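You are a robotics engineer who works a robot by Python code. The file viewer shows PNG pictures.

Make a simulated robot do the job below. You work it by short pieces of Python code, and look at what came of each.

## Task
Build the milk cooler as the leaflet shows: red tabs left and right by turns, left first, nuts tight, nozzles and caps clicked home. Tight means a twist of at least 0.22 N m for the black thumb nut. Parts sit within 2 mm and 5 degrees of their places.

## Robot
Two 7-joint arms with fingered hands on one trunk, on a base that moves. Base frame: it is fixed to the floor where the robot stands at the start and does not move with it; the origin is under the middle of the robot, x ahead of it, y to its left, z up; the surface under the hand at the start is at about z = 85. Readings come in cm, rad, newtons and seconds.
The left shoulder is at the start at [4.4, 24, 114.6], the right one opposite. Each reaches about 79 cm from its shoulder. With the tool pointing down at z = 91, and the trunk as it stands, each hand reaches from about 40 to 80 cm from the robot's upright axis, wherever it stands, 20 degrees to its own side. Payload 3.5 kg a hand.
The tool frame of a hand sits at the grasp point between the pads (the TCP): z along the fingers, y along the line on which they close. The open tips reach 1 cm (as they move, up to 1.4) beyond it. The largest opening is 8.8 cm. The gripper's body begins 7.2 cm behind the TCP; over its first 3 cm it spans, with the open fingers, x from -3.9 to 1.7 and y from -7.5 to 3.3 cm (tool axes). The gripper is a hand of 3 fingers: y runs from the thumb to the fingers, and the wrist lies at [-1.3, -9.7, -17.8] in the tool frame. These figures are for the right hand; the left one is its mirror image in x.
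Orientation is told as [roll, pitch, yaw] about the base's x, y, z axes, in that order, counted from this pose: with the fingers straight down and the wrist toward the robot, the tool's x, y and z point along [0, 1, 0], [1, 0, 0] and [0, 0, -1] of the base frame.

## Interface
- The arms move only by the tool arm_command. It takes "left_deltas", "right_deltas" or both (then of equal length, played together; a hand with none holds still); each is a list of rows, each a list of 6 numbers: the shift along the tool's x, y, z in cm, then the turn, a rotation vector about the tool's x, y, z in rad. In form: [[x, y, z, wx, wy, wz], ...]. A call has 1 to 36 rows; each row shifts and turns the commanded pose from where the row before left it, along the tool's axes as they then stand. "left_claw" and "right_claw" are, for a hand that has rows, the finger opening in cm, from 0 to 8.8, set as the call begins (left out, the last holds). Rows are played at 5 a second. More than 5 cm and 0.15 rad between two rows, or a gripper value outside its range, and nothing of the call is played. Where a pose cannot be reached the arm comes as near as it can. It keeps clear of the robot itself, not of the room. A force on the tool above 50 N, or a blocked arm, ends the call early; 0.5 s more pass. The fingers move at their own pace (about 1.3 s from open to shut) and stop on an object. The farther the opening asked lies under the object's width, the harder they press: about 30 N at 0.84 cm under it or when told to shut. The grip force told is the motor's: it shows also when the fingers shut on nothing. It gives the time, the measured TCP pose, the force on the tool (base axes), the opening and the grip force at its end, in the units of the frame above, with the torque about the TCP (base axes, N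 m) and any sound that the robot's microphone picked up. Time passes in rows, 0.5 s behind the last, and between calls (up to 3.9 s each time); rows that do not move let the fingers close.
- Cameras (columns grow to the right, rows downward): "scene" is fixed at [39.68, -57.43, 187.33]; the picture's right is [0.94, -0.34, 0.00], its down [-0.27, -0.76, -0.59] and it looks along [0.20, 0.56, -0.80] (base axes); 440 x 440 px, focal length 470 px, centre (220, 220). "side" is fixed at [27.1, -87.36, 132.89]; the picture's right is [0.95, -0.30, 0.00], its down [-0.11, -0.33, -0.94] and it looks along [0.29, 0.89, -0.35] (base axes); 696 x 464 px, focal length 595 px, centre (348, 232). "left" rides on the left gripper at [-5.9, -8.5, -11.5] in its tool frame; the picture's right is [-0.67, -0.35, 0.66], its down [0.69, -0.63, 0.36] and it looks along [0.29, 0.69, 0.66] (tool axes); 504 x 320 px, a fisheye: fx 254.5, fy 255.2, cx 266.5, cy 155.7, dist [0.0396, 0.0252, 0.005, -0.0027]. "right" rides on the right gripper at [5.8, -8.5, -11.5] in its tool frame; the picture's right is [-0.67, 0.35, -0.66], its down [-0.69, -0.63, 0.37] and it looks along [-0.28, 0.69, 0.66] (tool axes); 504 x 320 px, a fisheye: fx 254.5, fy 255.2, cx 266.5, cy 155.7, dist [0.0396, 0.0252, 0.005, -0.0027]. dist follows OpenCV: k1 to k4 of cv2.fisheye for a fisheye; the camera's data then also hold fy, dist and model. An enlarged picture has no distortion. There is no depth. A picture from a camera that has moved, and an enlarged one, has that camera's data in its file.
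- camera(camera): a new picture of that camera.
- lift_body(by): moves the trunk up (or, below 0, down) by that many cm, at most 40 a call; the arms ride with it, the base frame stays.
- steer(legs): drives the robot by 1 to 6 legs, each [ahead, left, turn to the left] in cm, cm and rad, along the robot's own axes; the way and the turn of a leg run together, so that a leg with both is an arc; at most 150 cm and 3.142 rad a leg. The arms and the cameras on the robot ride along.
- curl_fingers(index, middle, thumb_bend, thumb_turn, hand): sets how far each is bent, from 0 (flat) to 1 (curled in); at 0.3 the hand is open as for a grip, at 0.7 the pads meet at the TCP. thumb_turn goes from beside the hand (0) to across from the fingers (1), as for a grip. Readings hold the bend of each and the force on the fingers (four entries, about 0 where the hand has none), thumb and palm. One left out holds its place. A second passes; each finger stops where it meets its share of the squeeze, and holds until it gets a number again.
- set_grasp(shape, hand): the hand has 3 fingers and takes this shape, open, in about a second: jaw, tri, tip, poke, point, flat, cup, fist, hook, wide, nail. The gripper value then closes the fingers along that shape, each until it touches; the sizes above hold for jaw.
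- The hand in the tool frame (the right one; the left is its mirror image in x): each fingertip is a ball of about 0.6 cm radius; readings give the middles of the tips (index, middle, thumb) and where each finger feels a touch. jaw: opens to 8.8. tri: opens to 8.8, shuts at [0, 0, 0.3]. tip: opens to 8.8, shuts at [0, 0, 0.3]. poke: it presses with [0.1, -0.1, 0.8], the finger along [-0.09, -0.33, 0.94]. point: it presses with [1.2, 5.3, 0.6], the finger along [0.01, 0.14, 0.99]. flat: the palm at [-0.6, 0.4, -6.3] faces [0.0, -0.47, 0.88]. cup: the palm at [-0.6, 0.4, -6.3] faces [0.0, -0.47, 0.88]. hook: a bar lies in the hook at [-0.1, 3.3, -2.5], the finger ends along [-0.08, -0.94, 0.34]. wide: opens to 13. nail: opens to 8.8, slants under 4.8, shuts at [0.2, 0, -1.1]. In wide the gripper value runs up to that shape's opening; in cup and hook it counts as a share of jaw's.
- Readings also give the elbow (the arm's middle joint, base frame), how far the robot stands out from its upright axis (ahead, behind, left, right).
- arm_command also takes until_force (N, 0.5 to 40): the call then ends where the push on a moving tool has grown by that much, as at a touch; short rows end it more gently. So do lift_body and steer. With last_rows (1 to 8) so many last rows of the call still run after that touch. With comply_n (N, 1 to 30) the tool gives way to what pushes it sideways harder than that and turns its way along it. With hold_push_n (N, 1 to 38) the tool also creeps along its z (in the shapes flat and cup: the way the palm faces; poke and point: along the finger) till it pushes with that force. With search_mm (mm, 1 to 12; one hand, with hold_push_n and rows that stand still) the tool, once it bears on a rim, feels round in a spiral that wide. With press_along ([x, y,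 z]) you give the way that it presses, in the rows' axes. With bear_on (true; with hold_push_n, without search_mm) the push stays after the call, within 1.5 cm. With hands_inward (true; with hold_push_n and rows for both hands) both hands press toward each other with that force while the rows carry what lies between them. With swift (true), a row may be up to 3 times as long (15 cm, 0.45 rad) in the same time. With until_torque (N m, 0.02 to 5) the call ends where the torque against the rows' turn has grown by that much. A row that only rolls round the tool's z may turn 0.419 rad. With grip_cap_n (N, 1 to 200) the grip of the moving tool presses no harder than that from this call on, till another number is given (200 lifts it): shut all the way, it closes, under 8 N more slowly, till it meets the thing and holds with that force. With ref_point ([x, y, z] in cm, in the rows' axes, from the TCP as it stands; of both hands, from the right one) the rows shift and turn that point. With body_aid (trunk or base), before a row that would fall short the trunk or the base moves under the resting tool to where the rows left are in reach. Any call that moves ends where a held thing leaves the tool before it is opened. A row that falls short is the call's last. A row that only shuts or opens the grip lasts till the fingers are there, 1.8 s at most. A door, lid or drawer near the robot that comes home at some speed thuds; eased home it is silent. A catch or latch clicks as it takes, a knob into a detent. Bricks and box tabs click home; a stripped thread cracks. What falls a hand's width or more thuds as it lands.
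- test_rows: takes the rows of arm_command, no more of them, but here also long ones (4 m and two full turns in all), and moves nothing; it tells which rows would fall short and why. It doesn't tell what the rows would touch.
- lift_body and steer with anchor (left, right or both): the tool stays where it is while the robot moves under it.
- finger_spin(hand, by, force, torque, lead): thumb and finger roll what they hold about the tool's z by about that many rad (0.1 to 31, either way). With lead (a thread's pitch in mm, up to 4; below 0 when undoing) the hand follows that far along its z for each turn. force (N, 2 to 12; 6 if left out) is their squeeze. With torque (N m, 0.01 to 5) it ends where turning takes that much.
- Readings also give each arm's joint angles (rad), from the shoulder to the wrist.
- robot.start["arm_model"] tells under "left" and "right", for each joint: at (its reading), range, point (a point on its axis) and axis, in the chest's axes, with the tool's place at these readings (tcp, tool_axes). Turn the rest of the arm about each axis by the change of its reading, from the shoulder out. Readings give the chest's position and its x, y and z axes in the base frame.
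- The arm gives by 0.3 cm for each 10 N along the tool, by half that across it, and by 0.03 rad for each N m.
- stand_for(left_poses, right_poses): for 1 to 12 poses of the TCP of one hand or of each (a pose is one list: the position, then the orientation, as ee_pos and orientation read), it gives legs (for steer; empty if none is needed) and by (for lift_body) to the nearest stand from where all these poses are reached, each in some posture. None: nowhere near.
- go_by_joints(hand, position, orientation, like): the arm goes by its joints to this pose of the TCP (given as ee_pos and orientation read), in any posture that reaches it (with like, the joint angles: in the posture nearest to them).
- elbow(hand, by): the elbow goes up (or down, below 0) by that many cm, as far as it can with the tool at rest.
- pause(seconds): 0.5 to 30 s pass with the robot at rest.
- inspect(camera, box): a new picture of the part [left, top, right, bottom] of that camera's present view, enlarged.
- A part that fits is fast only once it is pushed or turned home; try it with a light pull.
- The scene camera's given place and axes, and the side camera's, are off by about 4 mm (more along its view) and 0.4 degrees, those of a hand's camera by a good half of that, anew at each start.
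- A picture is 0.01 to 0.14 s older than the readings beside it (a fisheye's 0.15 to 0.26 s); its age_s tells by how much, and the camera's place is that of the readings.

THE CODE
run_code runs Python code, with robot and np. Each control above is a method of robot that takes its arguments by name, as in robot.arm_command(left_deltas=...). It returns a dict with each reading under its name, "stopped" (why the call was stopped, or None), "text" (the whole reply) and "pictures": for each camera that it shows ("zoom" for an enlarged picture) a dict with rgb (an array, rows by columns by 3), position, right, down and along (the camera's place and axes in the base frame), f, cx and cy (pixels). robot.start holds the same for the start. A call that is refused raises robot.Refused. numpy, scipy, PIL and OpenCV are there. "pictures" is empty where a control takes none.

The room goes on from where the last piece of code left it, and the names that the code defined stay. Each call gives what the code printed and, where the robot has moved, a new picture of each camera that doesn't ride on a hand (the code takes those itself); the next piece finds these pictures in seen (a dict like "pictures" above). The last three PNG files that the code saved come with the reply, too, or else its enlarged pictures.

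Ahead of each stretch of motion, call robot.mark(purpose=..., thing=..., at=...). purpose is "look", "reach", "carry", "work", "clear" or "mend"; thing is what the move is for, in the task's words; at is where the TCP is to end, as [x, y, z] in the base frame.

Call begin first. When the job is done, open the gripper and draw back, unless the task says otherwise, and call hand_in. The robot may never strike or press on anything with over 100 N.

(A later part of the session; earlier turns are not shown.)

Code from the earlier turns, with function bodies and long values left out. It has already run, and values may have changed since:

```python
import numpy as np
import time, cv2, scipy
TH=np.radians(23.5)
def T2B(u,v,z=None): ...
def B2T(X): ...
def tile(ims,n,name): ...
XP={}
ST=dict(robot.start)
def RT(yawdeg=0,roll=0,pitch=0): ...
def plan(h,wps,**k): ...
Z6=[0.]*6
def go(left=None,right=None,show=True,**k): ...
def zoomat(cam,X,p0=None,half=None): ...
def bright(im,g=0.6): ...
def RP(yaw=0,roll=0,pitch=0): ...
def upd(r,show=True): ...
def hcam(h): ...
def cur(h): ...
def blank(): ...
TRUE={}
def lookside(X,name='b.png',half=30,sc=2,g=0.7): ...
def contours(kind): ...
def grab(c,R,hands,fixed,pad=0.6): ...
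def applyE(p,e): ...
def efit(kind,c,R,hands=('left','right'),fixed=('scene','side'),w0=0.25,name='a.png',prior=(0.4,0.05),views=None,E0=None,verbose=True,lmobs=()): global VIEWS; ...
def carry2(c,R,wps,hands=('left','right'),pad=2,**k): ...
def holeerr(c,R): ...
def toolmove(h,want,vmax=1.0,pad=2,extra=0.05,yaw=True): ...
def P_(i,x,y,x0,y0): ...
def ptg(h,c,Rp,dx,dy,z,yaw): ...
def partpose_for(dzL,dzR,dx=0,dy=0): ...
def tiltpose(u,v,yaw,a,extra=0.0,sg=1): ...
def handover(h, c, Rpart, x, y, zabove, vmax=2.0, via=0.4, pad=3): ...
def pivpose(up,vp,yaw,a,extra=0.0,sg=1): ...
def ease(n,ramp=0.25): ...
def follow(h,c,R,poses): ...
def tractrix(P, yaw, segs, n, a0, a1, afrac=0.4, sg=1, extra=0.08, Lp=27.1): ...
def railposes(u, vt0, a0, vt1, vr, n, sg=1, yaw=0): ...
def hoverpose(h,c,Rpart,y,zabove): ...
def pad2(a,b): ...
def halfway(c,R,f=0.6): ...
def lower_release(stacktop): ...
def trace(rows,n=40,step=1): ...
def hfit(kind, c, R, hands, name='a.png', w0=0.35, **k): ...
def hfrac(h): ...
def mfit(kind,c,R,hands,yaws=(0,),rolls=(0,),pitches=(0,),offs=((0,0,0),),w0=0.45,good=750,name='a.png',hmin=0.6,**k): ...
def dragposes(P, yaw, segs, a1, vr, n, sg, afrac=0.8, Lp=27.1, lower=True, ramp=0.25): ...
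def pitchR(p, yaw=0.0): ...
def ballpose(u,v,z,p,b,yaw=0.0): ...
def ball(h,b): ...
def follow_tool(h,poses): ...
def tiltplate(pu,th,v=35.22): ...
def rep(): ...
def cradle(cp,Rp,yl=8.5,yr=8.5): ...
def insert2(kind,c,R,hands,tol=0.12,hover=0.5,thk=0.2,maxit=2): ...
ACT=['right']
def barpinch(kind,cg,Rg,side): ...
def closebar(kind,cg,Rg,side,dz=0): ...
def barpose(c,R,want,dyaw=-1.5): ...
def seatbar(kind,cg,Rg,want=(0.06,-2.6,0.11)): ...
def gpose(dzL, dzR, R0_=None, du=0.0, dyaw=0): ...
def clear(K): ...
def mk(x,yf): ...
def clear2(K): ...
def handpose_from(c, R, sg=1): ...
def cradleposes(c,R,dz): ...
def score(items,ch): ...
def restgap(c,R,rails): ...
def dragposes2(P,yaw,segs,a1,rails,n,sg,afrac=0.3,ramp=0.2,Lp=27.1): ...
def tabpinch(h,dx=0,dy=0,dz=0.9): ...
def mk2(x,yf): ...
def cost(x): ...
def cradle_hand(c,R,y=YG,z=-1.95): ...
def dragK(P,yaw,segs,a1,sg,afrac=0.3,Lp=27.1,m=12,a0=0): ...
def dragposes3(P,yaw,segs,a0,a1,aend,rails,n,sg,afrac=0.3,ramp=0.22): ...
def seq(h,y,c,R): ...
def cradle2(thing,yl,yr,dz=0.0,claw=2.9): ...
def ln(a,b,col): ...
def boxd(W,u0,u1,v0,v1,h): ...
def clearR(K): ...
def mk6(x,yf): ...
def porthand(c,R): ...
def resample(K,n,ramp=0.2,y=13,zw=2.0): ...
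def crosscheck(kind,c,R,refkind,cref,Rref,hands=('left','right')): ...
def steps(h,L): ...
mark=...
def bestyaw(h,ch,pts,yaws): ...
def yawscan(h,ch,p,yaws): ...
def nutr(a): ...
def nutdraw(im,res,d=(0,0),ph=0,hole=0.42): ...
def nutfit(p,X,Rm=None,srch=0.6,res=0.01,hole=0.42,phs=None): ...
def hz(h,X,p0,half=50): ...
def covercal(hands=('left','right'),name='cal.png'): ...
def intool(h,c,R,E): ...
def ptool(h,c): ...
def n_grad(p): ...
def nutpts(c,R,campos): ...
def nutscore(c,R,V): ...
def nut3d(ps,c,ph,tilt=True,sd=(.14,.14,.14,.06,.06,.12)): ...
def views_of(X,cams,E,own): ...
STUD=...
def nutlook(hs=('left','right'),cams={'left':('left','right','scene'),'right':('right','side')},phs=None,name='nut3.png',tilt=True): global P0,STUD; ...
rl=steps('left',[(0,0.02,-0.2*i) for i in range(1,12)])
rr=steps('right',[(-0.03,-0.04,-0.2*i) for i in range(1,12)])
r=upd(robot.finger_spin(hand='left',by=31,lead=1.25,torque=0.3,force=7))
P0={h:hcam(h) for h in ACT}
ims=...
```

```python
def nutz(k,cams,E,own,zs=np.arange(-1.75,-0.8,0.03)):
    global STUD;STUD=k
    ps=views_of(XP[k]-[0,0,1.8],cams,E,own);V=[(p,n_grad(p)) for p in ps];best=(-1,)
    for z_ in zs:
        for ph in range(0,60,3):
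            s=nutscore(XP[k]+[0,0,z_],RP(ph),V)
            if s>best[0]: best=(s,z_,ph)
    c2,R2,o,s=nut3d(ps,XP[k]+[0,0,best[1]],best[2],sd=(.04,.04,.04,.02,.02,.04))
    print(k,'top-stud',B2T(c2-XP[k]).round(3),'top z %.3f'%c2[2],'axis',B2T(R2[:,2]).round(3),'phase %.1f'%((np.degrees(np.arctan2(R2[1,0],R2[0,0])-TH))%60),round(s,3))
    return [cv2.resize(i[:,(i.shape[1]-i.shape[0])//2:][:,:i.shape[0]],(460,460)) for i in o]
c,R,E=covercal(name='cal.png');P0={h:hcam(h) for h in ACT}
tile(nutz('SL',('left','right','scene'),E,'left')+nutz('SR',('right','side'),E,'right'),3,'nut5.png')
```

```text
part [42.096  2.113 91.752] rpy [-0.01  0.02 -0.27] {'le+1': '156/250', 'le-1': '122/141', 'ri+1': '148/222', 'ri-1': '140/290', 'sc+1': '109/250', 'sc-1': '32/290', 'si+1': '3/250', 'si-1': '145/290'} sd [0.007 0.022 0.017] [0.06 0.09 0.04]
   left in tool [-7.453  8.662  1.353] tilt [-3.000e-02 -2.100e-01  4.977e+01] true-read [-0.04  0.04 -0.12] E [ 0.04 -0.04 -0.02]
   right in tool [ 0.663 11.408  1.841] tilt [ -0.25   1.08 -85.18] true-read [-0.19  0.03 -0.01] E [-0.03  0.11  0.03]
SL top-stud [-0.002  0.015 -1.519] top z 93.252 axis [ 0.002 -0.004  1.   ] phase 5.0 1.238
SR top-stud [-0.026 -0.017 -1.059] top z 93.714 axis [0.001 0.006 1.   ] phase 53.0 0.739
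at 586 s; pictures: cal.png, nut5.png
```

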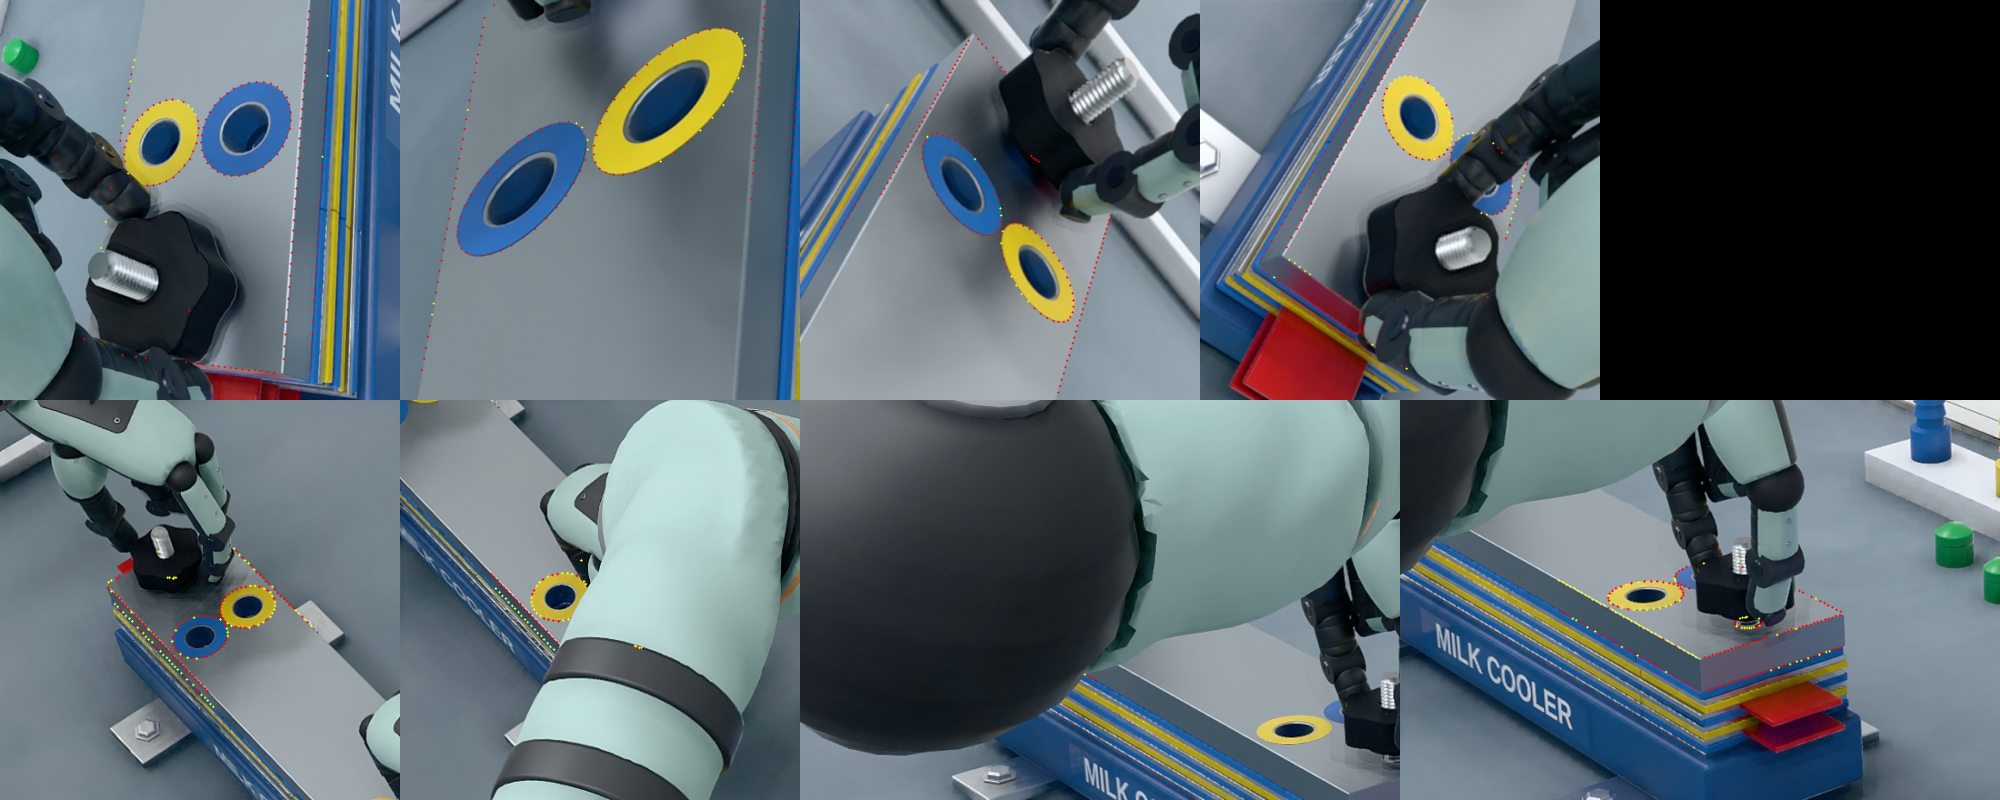

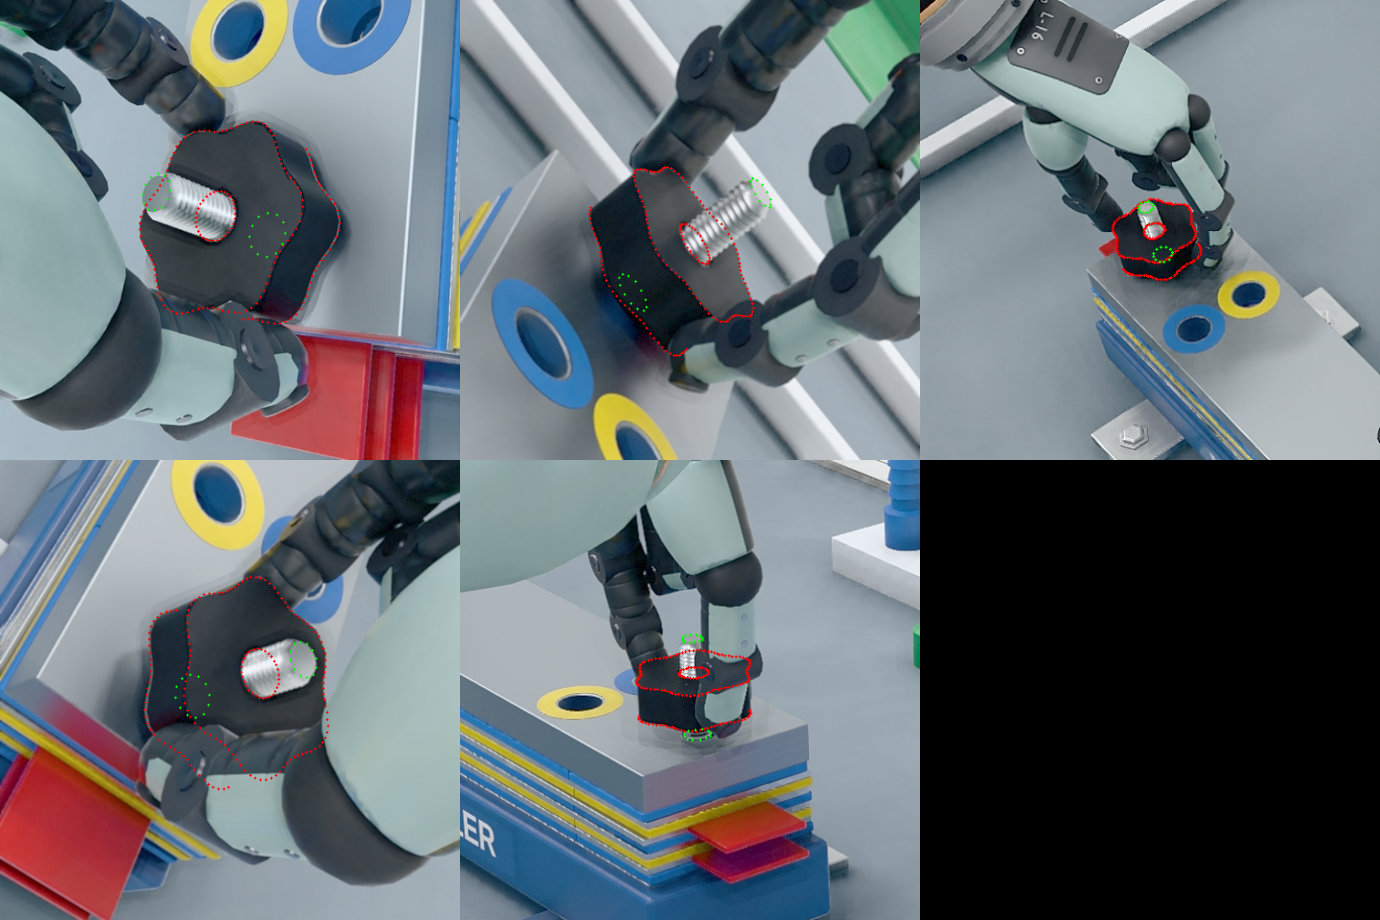

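```python
r=upd(robot.finger_spin(hand='left',by=5,lead=1.25,torque=0.3,force=9))
print(r['text'][-400:])
c,R,E=covercal(name='cal.png');P0={h:hcam(h) for h in ACT}
tile(nutz('SL',('left','right','scene'),E,'left'),3,'nut4.png')
```

```text
t 657.2 stopped the twist at the wrist rose to the torque asked for {'right_touch': [[-0.01, 1.56, 0.28], None, [0.02, -1.74, 0.26]], 'fingers rolled': 4.485, 'strokes': 10}
  left [42.88 13.78 93.99] rp [0.004, -0.021] yaw -49.17 F [-0.4 -0.2  0.1] meanF None M [-0.01  0.   -0.03] gap 5.12 gf 0.0 ff [0.1, 0.0, 0.1, 0.0, 0.0, 0.0] tips [[0.05, 3.1, 0.32], [0.72, -0.27, -3.87], [-0.04, -3.25, 0.24]] q [ 0.89  0.74 -1.08  2.18  1.03 -1.5   1.29]
  right [41.88 -9.34 93.56] rp [-0.017, -0.004] yaw 85.02 F [-3.7  1.7  1. ] meanF None M [ 0.01 -0.    0.02] gap 2.68 gf 9.4 ff [9.9, 0.1, 0.0, 0.0, 9.1, 0.0] tips [[0.09, 1.95, 0.3], [-0.64, -0.24, -4.91], [0.19, -2.08, 0.3]] q [ 0.73  1.01 -0.73  1.76  2.13 -1.44 -0.62]
-1.442, -0.618]
right_elbow: [27.17, -22.7, 111.71]
trunk travel left (down, up): [-30.3, 15.1]
robot x, y, heading: [-3.54, 18.12, 0.218]
stands out: [50.2, 25.8, 45.2, 53.8]
chest position: [-4.45, 17.45, 122.77]
chest axes: [[0.9738, 0.2184, -0.064], [-0.2188, 0.9758, 0.0004], [0.0625, 0.0136, 0.998]]
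fingers rolled: 4.485
strokes: 10
stopped: the twist at the wrist rose to the torque asked for
part [42.058  2.16  91.697] rpy [-0.15  0.11 -0.06] {'le+1': '162/250', 'le-1': '122/188', 'ri+1': '153/221', 'ri-1': '134/290', 'sc+1': '116/250', 'sc-1': '30/290', 'si+1': '2/250', 'si-1': '156/290'} sd [0.007 0.023 0.018] [0.06 0.09 0.04]
   left in tool [-7.939  8.37   2.478] tilt [ 0.54  1.   49.51] true-read [-0.25 -0.07  0.05] E [-0.04 -0.09  0.14]
   right in tool [ 0.699 11.401  1.857] tilt [ -0.39   1.1  -85.2 ] true-read [-0.12  0.08 -0.06] E [ 0.02  0.15 -0.02]
SL top-stud [-0.006  0.056 -1.618] top z 93.153 axis [-0.004  0.008  1.   ] phase 40.8 1.404
at 657 s; pictures: scene, side, cal.png, nut4.png
```

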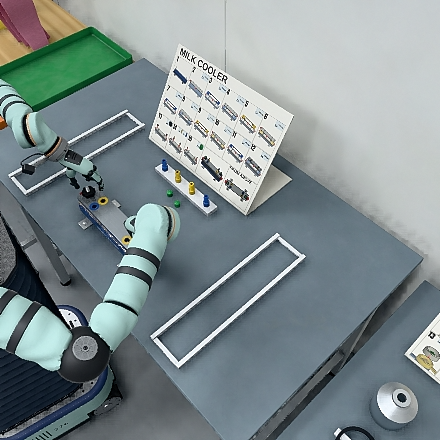

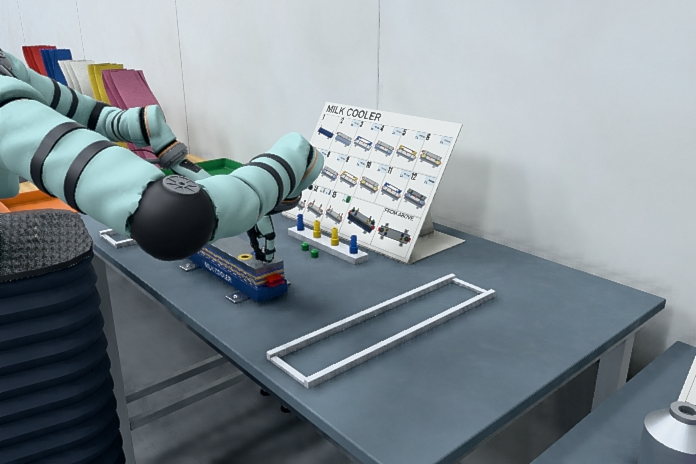

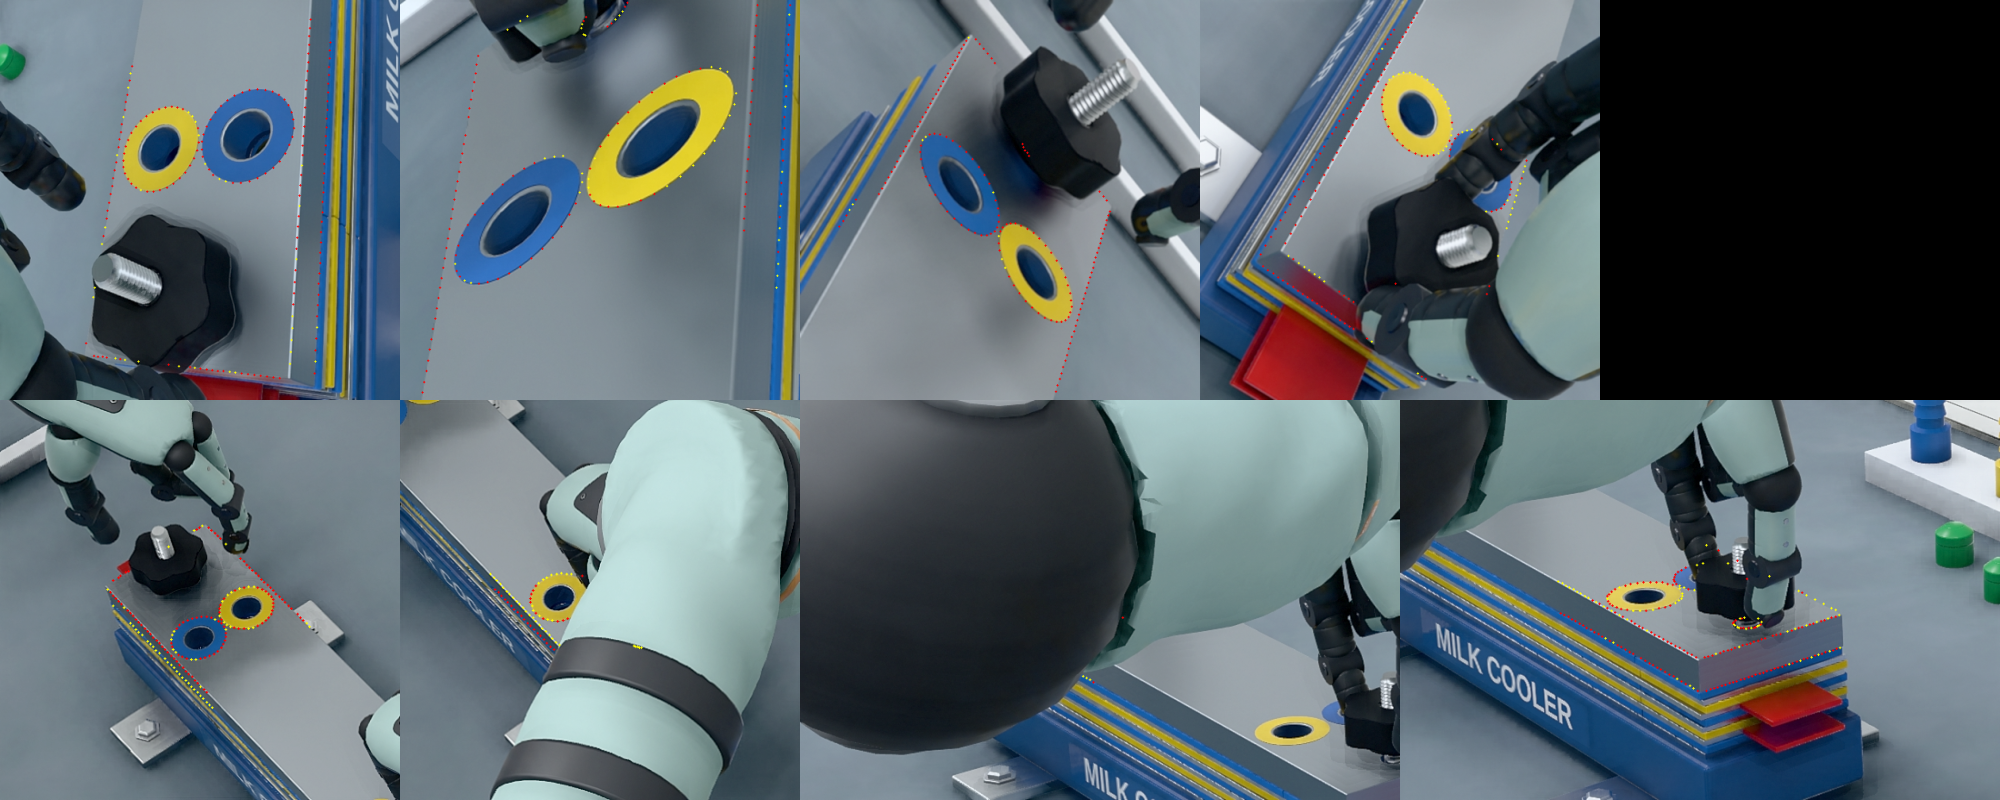

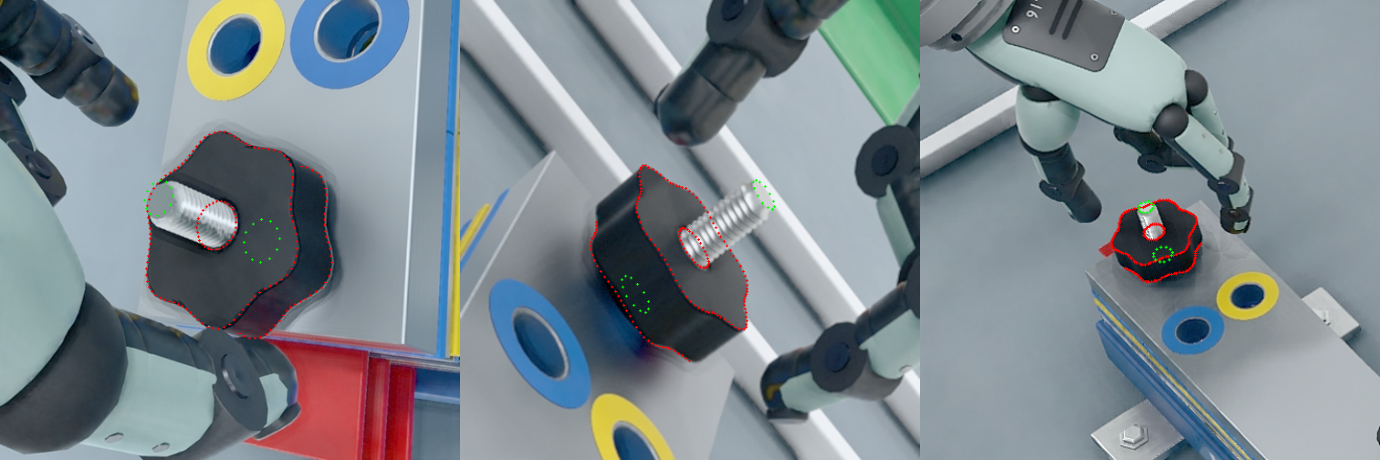

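```python
mark('work','right black thumb nut',cur('right')[0]-[0,0,0.5])
r=upd(robot.finger_spin(hand='right',by=31,lead=1.5,torque=0.3,force=7))
c,R,E=covercal(name='cal.png');P0={h:hcam(h) for h in ACT}
tile(nutz('SL',('left','right','scene'),E,'left')+nutz('SR',('right','side'),E,'right'),3,'nut5.png')
```

```text
t 716.5 stopped None {'fingers rolled': 19.687, 'strokes': 30}
  left [42.9  13.78 93.97] rp [0.004, -0.021] yaw -49.17 F [-1.2 -0.2 -0.7] meanF None M [ 0.02 -0.02 -0.02] gap 5.12 gf 0.0 ff [0.0, 0.0, 0.0, 0.0, 0.1, 0.0] tips [[0.05, 3.1, 0.32], [0.72, -0.27, -3.87], [-0.04, -3.25, 0.24]] q [ 0.89  0.74 -1.08  2.18  1.03 -1.5   1.29]
  right [41.95 -9.41 93.  ] rp [-0.019, -0.004] yaw 84.90 F [-1.   0.4  0.7] meanF None M [0.04 0.02 0.02] gap 3.55 gf 0.1 ff [0.0, 0.1, 0.0, 0.0, 0.1, 0.0] tips [[0.04, 2.35, 0.43], [-0.7, -0.18, -4.39], [0.24, -2.66, 0.27]] q [ 0.72  1.01 -0.73  1.75  2.13 -1.44 -0.63]
part [42.021  2.119 91.723] rpy [-0.03  0.22 -0.25] {'le+1': '169/250', 'le-1': '137/163', 'ri+1': '140/219', 'ri-1': '138/290', 'sc+1': '110/250', 'sc-1': '39/290', 'si+1': '0/250', 'si-1': '157/290'} sd [0.007 0.022 0.017] [0.06 0.09 0.03]
   left in tool [-8.103  8.272  2.394] tilt [ 0.68  1.13 49.1 ] true-read [-0.16 -0.07  0.02] E [ 0.04 -0.12  0.08]
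   right in tool [ 0.799 11.444  1.422] tilt [ -0.32   1.26 -85.29] true-read [-0.15  0.05  0.08] E [-0.04  0.03 -0.01]
SL top-stud [ 0.004  0.018 -1.57 ] top z 93.202 axis [-0.003  0.005  1.   ] phase 40.5 1.416
SR top-stud [-0.005 -0.021 -1.592] top z 93.181 axis [ 0.027 -0.026  0.999] phase 57.6 0.722
at 716 s; pictures: scene, side, cal.png, nut5.png
```

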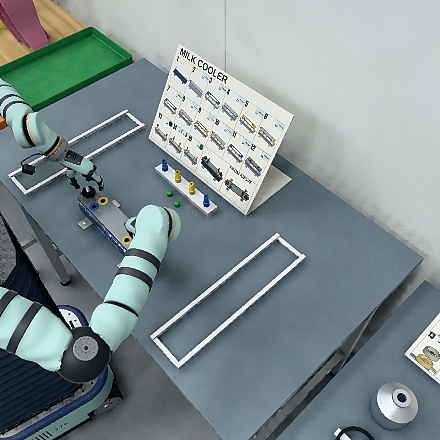

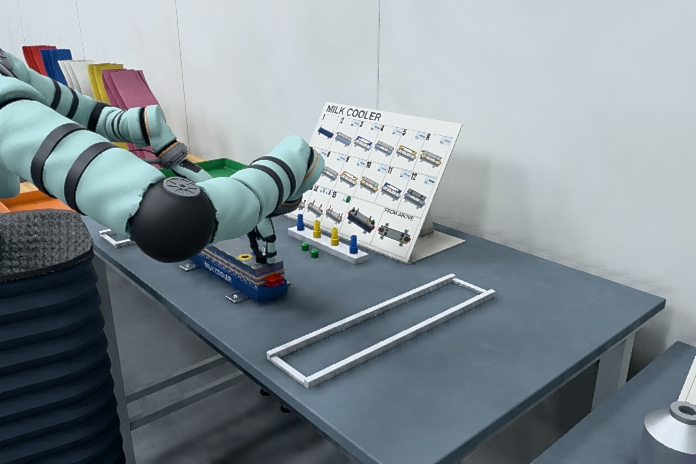

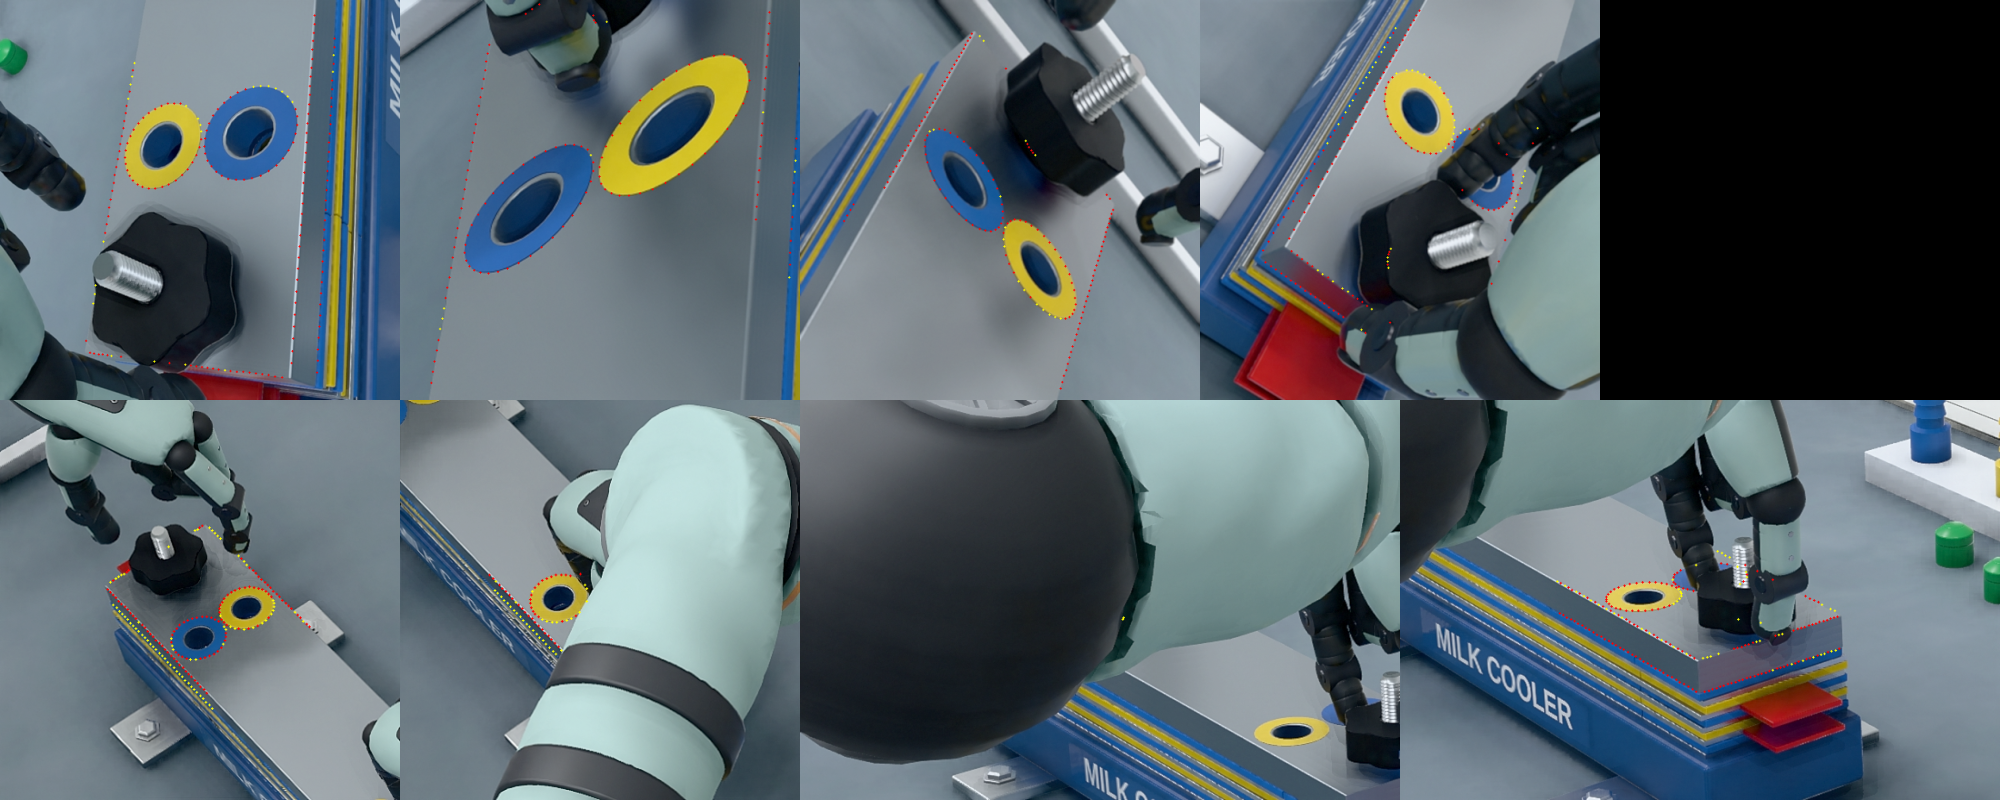

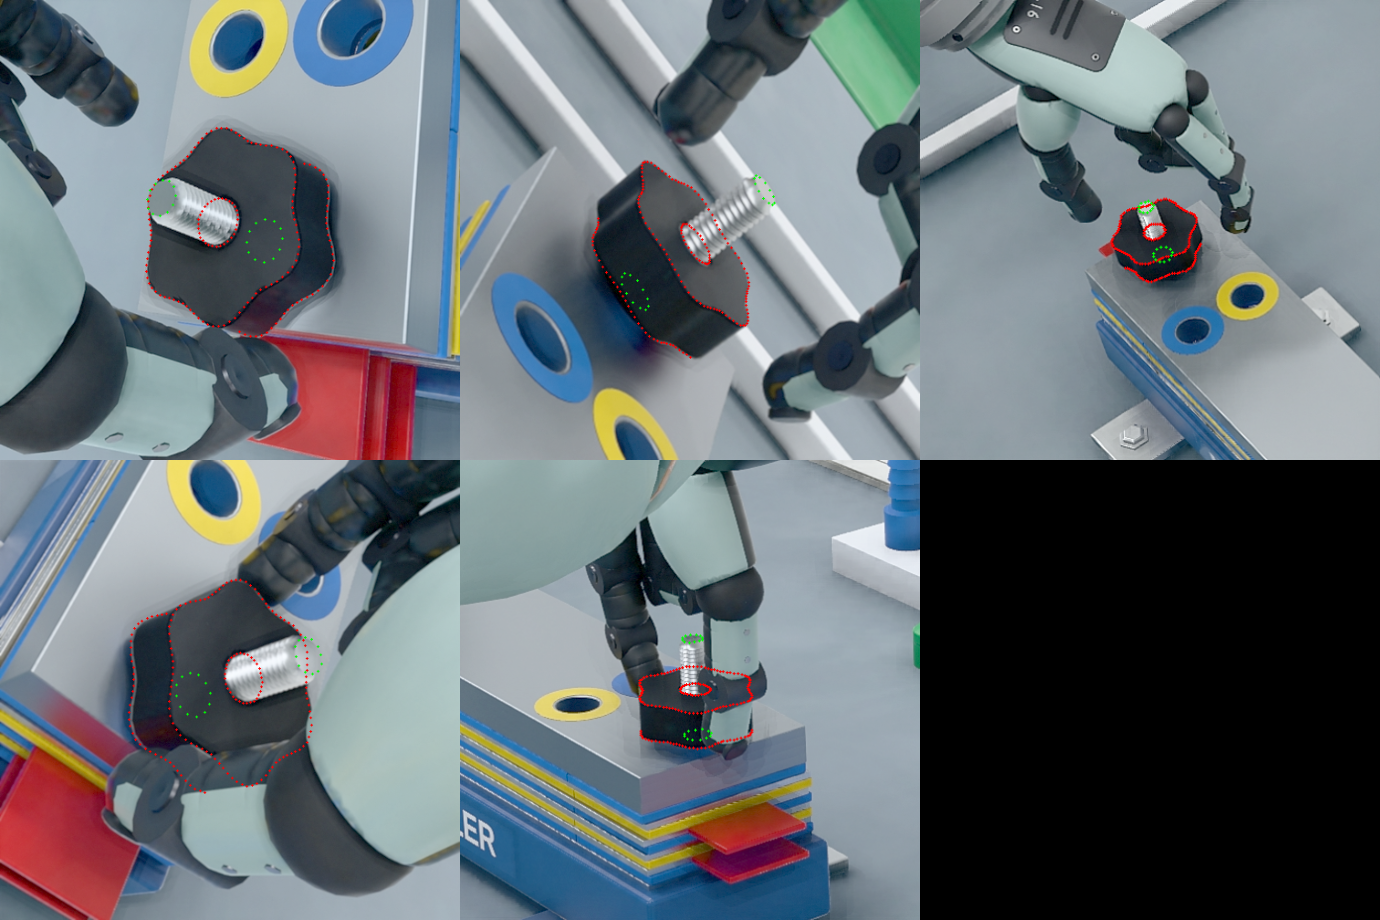

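```python
mark('work','right black thumb nut',cur('right')[0])
rl=plan('left',[(T2B(42.22,13.47,93.1),RT(-49.5))],vmax=0.5,acc=0.5)
rr=plan('right',[(T2B(41.97,-9.28,93.05),RT(86))],vmax=0.5,acc=0.5,n=len(rl))
r=go(left=rl,right=rr,show=False)
r=go(left=[Z6]*5,right=[Z6]*5,left_claw=0,right_claw=0,grip_cap_n=22)
for h,k in(('left','SL'),('right','SR')): print(h,ptool(h,XP[k]).round(2))
print(ST["right joints allow a turn about the tool's z of"] if 0 else {k:v for k,v in r.items() if 'allow' in k})
```

```text
t 719.6 stopped None {'left_touch': [[-0.06, 1.46, 0.32], None, [-0.09, -1.9, 0.28]], 'right_touch': [[0.23, 1.47, 0.31], None, [0.17, -1.68, 0.17]]}
  left [42.15 13.35 93.24] rp [-0.002, 0.002] yaw -49.68 F [-1.9 -0.5  0.6] meanF [-0.69 -0.03  0.01] M [-0.   -0.03  0.05] gap 2.5 gf 21.6 ff [19.0, 0.0, 0.1, 0.0, 21.3, 0.0] tips [[-0.08, 1.73, 0.28], [0.73, -0.22, -4.55], [-0.11, -2.18, 0.31]] q [ 0.89  0.72 -1.09  2.17  1.03 -1.51  1.29]
  right [41.82 -9.24 93.08] rp [0.001, 0.0] yaw 85.76 F [ 0.6 -1.2 -0.8] meanF [ 0.12 -0.85  0.  ] M [-0.01 -0.01 -0.04] gap 2.49 gf 22.5 ff [18.5, 0.1, 0.0, 0.0, 21.1, 0.0] tips [[0.25, 1.79, 0.23], [-0.68, -0.25, -4.92], [0.22, -2.11, 0.25]] q [ 0.74  1.   -0.75  1.74  2.15 -1.46 -0.62]
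left [ 0.09 -0.24 -1.53]
right [-0.2  -0.14 -1.69]
{"left joints allow a turn about the tool's z of": [5.061, -0.873], "right joints allow a turn about the tool's z of": [2.269, -3.665]}
at 720 s; pictures: scene, side
```

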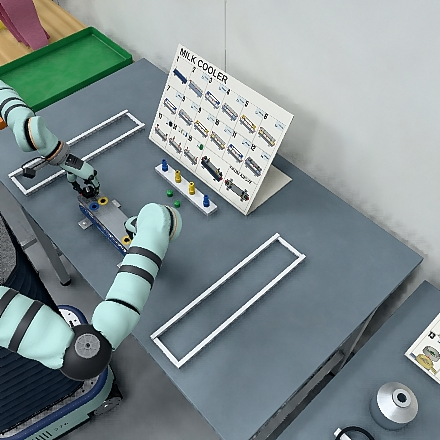

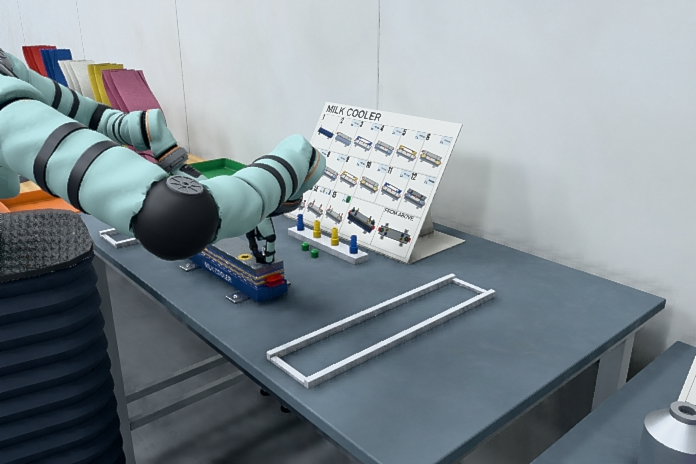

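```python
c,R,E=covercal(name='cal.png');P0={h:hcam(h) for h in ACT}
for h,k in(('left','SL'),('right','SR')):
    X,Rh=TRUE[h];print(h,(Rh.T@(XP[k]-[0,0,1.57]-X)).round(2))
tile(nutz('SL',('left','right','scene'),E,'left')+nutz('SR',('right','side'),E,'right'),3,'nut4.png')
```

```text
part [42.035  2.134 91.71 ] rpy [-0.02  0.25 -0.21] {'le+1': '155/250', 'le-1': '113/148', 'ri+1': '137/215', 'ri-1': '136/290', 'sc+1': '103/250', 'sc-1': '28/290', 'si+1': '1/250', 'si-1': '156/290'} sd [0.007 0.022 0.017] [0.06 0.09 0.04]
   left in tool [-7.196  8.478  1.407] tilt [-0.06 -0.12 49.54] true-read [-0.09 -0.1  -0.12] E [-0.17 -0.11  0.13]
   right in tool [ 0.479 11.422  1.407] tilt [-6.000e-02  7.000e-02 -8.605e+01] true-read [-0.13 -0.05  0.03] E [-0.1   0.13  0.14]
left [ 0.23 -0.26 -0.08]
right [-0.34 -0.08 -0.09]
SL top-stud [ 0.012  0.018 -1.575] top z 93.196 axis [-0. -0.  1.] phase 40.5 1.076
SR top-stud [-0.006 -0.014 -1.577] top z 93.196 axis [0.004 0.011 1.   ] phase 57.6 0.712
at 720 s; pictures: cal.png, nut4.png
```

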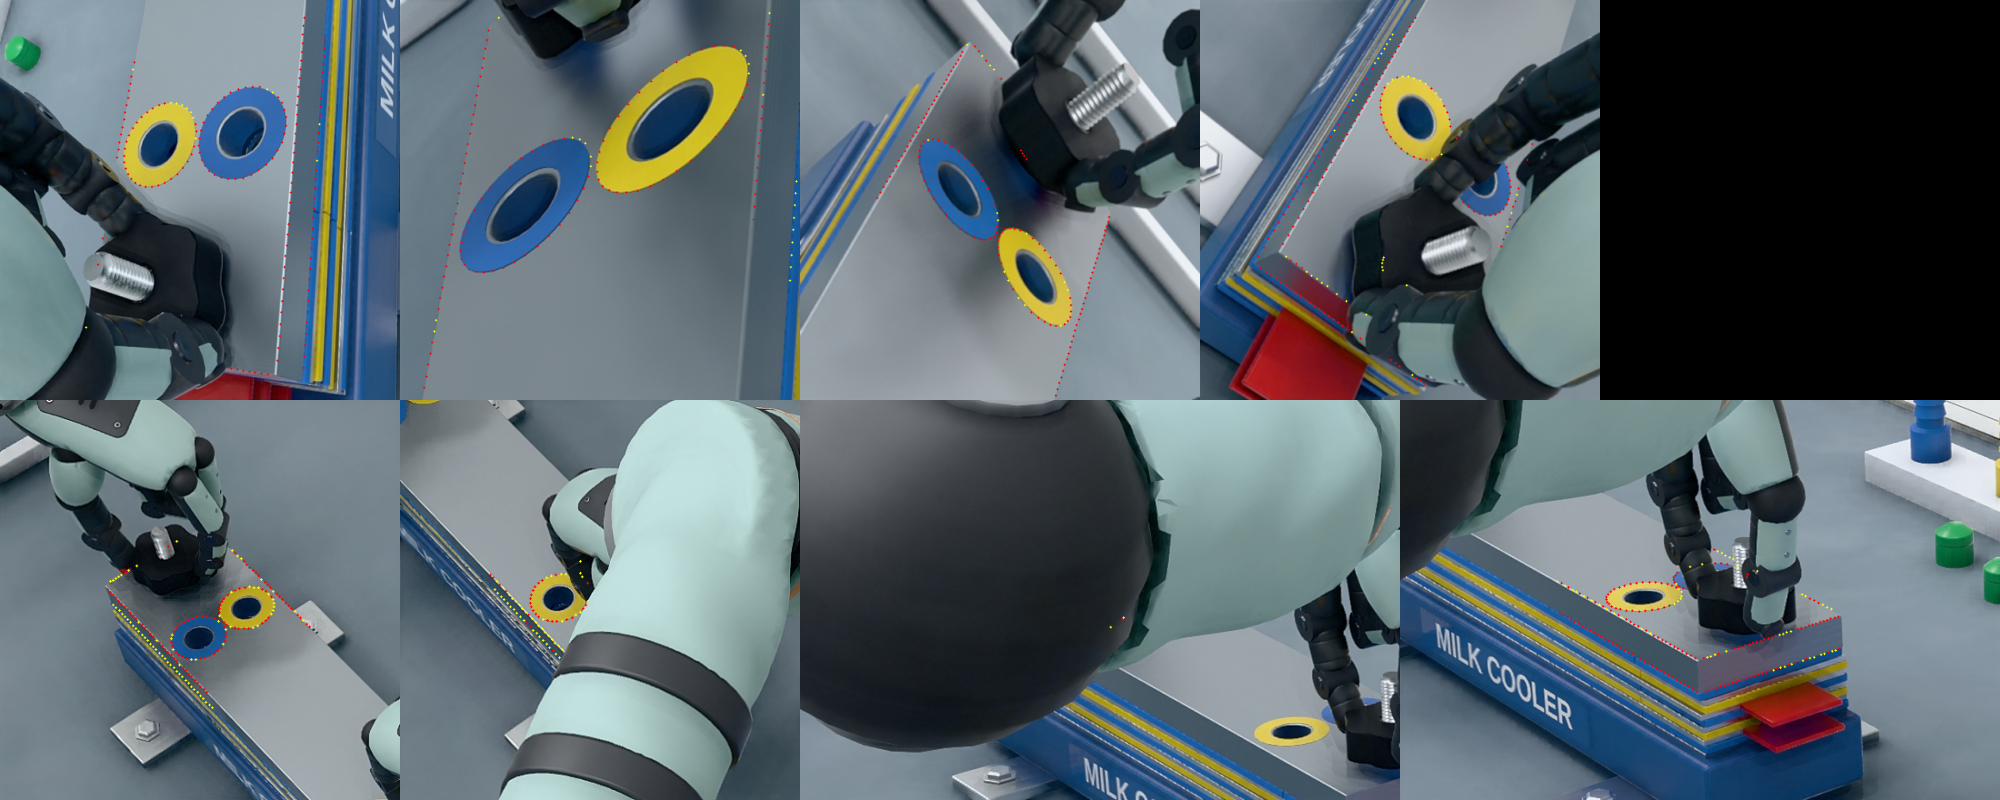

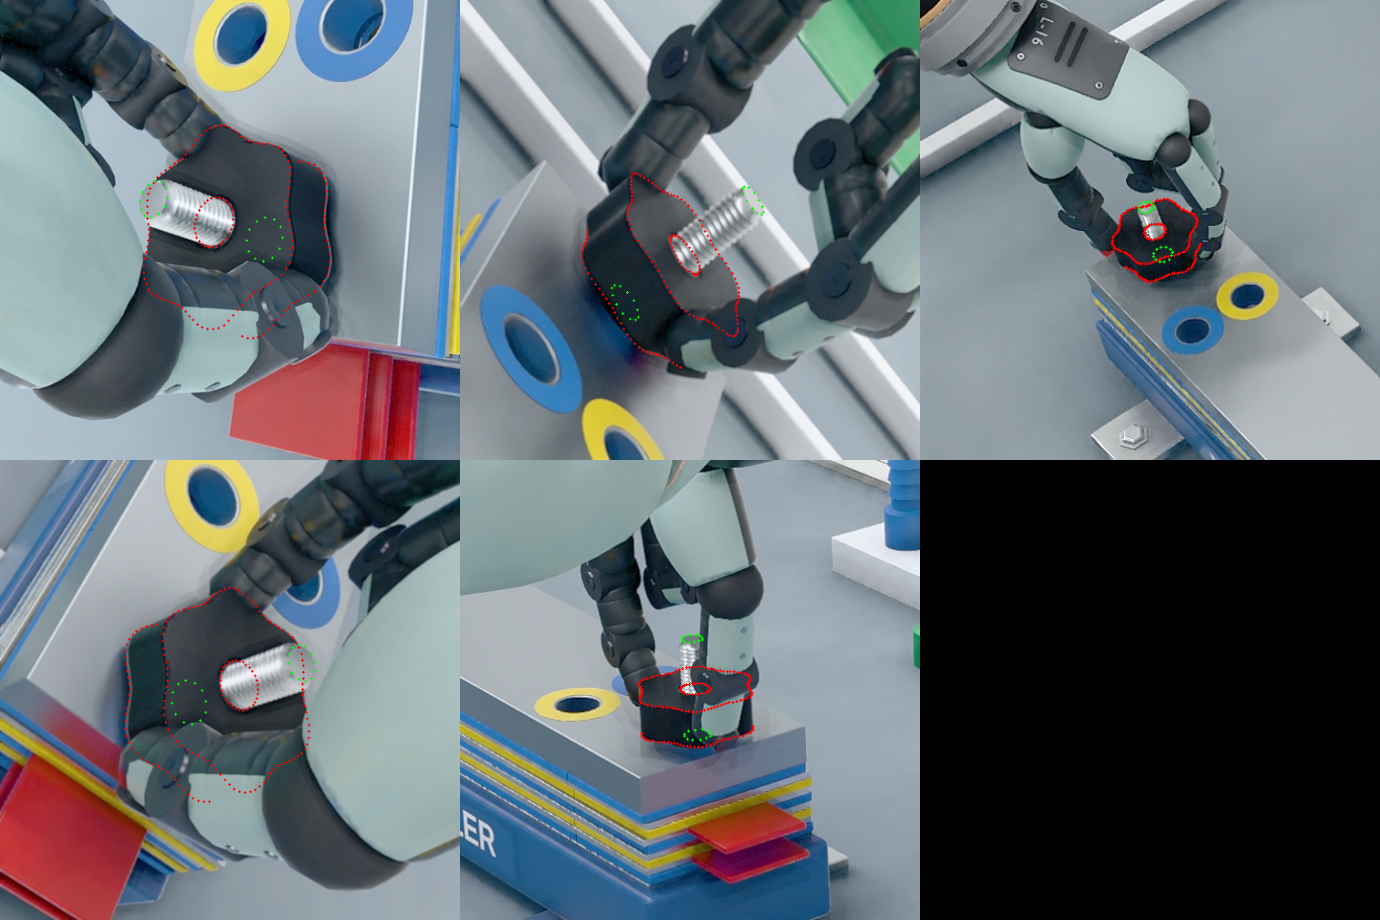

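```python
go(left=[Z6,[0.3,0,0.05,0,0,0]],right=[Z6,[-0.4,0.05,0,0,0,0]],left_claw=3.7,right_claw=3.7,show=False)
r=go(left=[Z6]*4,right=[Z6]*4,left_claw=0,right_claw=0,grip_cap_n=24)
r=go(right=[[0,0,0,0,0,0.06]]*20,until_torque=0.32,ref_point=[0.05,-0.14,0])
```

```text
t 722.9 stopped None {'left_touch': [[0.14, 1.62, 0.32], None, [0.1, -1.92, 0.28]], 'right_touch': [[0.06, 1.6, 0.29], None, [0.12, -1.88, 0.21]]}
  left [42.39 13.58 93.22] rp [-0.002, 0.003] yaw -49.80 F [-0.1  1.6 -0.3] meanF [-0.12  0.58 -0.02] M [-0.01 -0.01 -0.04] gap 2.51 gf 24.3 ff [18.2, 0.0, 0.1, 0.0, 19.9, 0.0] tips [[0.06, 1.72, 0.38], [0.73, -0.28, -4.81], [0.13, -2.2, 0.28]] q [ 0.89  0.72 -1.09  2.16  1.03 -1.5   1.28]
  right [42.25 -9.26 92.97] rp [0.001, 0.0] yaw 85.93 F [ 0.2 -1.2  0.2] meanF [ 0.54 -0.81 -0.18] M [0.01 0.01 0.02] gap 2.7 gf 10.3 ff [10.1, 0.0, 0.0, 0.0, 11.2, 0.0] tips [[-0.14, 1.95, 0.33], [-0.75, -0.32, -4.87], [0.08, -2.31, 0.2]] q [ 0.75  0.99 -0.75  1.72  2.15 -1.47 -0.63]
t 729.3 stopped None {'left_touch': [[-0.04, 1.62, 0.34], None, [-0.04, -1.94, 0.27]], 'right_touch': [[0.13, 1.5, 0.3], None, [0.09, -1.81, 0.22]]}
  left [42.45 13.68 93.12] rp [-0.002, 0.003] yaw -49.80 F [1.6 1.9 0.6] meanF None M [-0.01  0.07 -0.09] gap 2.35 gf 24.1 ff [21.0, 0.0, 0.1, 0.0, 22.8, 0.0] tips [[0.06, 1.72, 0.38], [0.69, -0.23, -4.78], [-0.03, -2.23, 0.28]] q [ 0.89  0.72 -1.09  2.16  1.03 -1.49  1.27]
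  right [42.43 -9.31 93.03] rp [0.003, 0.0] yaw 17.58 F [-2.7 -2.  -0.2] meanF None M [-0.01  0.04  0.26] gap 2.27 gf 23.7 ff [21.1, 0.0, 0.1, 0.0, 24.2, 0.1] tips [[0.11, 1.78, 0.3], [-0.7, -0.22, -4.84], [0.1, -2.17, 0.17]] q [ 0.56  1.06 -0.71  2.15  1.14 -1.28  0.94]
at 729 s; pictures: scene, side
```

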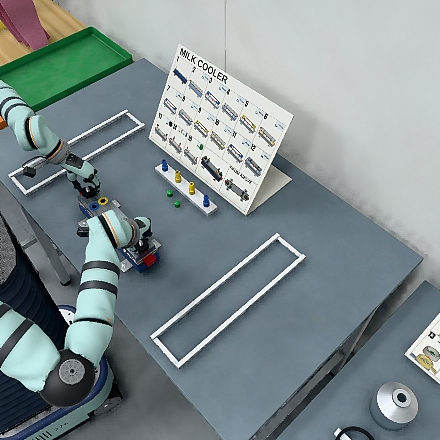

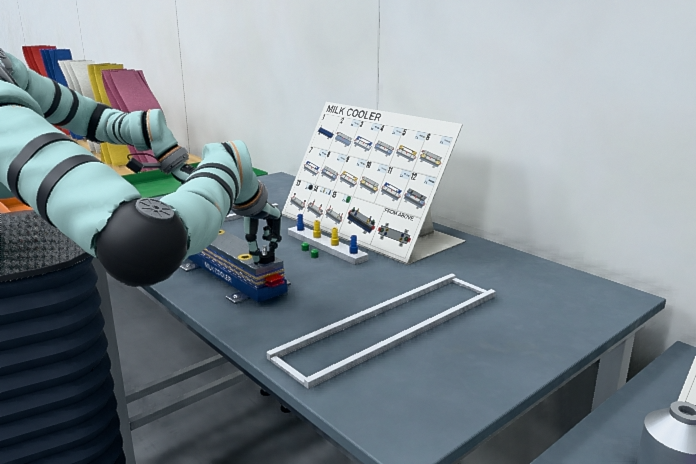

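```python
c,R,E=covercal(name='cal.png');P0={h:hcam(h) for h in ACT}
for h,k in(('left','SL'),('right','SR')):
    X,Rh=TRUE[h];print(h,(Rh.T@(XP[k]-[0,0,1.57]-X)).round(2))
tile(nutz('SL',('left','scene'),E,'left')+nutz('SR',('right','side','scene'),E,'right'),3,'nut5.png')
ms=[robot.camera(camera='right') for i in range(6)]
print([m.get('right_moment') for m in ms],[m.get('left_moment') for m in ms],[m.get('time_s') for m in ms]); print({k:v for k,v in r.items() if 'allow' in k})
```

```text
part [42.039  2.16  91.68 ] rpy [-0.08  0.33 -0.22] {'le+1': '154/250', 'le-1': '106/126', 'ri+1': '26/179', 'ri-1': '55/253', 'sc+1': '114/250', 'sc-1': '78/290', 'si+1': '19/250', 'si-1': '152/290'} sd [0.007 0.014 0.012] [0.05 0.1  0.04]
   left in tool [-7.622  8.507  1.332] tilt [-6.000e-02  1.000e-02  4.958e+01] true-read [-0.08 -0.1  -0.11] E [ 0.02 -0.04  0.01]
   right in tool [11.033  3.401  1.389] tilt [ -0.31   0.19 -17.84] true-read [-0.29 -0.08 -0.01] E [-0.15 -0.03  0.05]
left [-0.23 -0.22 -0.19]
right [ 0.03 -0.12 -0.18]
SL top-stud [-0.005  0.044 -1.6  ] top z 93.172 axis [-0.003  0.008  1.   ] phase 42.0 0.828
SR top-stud [-0.041  0.014 -1.607] top z 93.166 axis [-0.011  0.021  1.   ] phase 5.7 0.952
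[None, None, None, None, None, None] [None, None, None, None, None, None] [None, None, None, None, None, None]
{"right joints allow a turn about the tool's z of": [1.222, -4.887]}
at 729 s; pictures: cal.png, nut5.png
```

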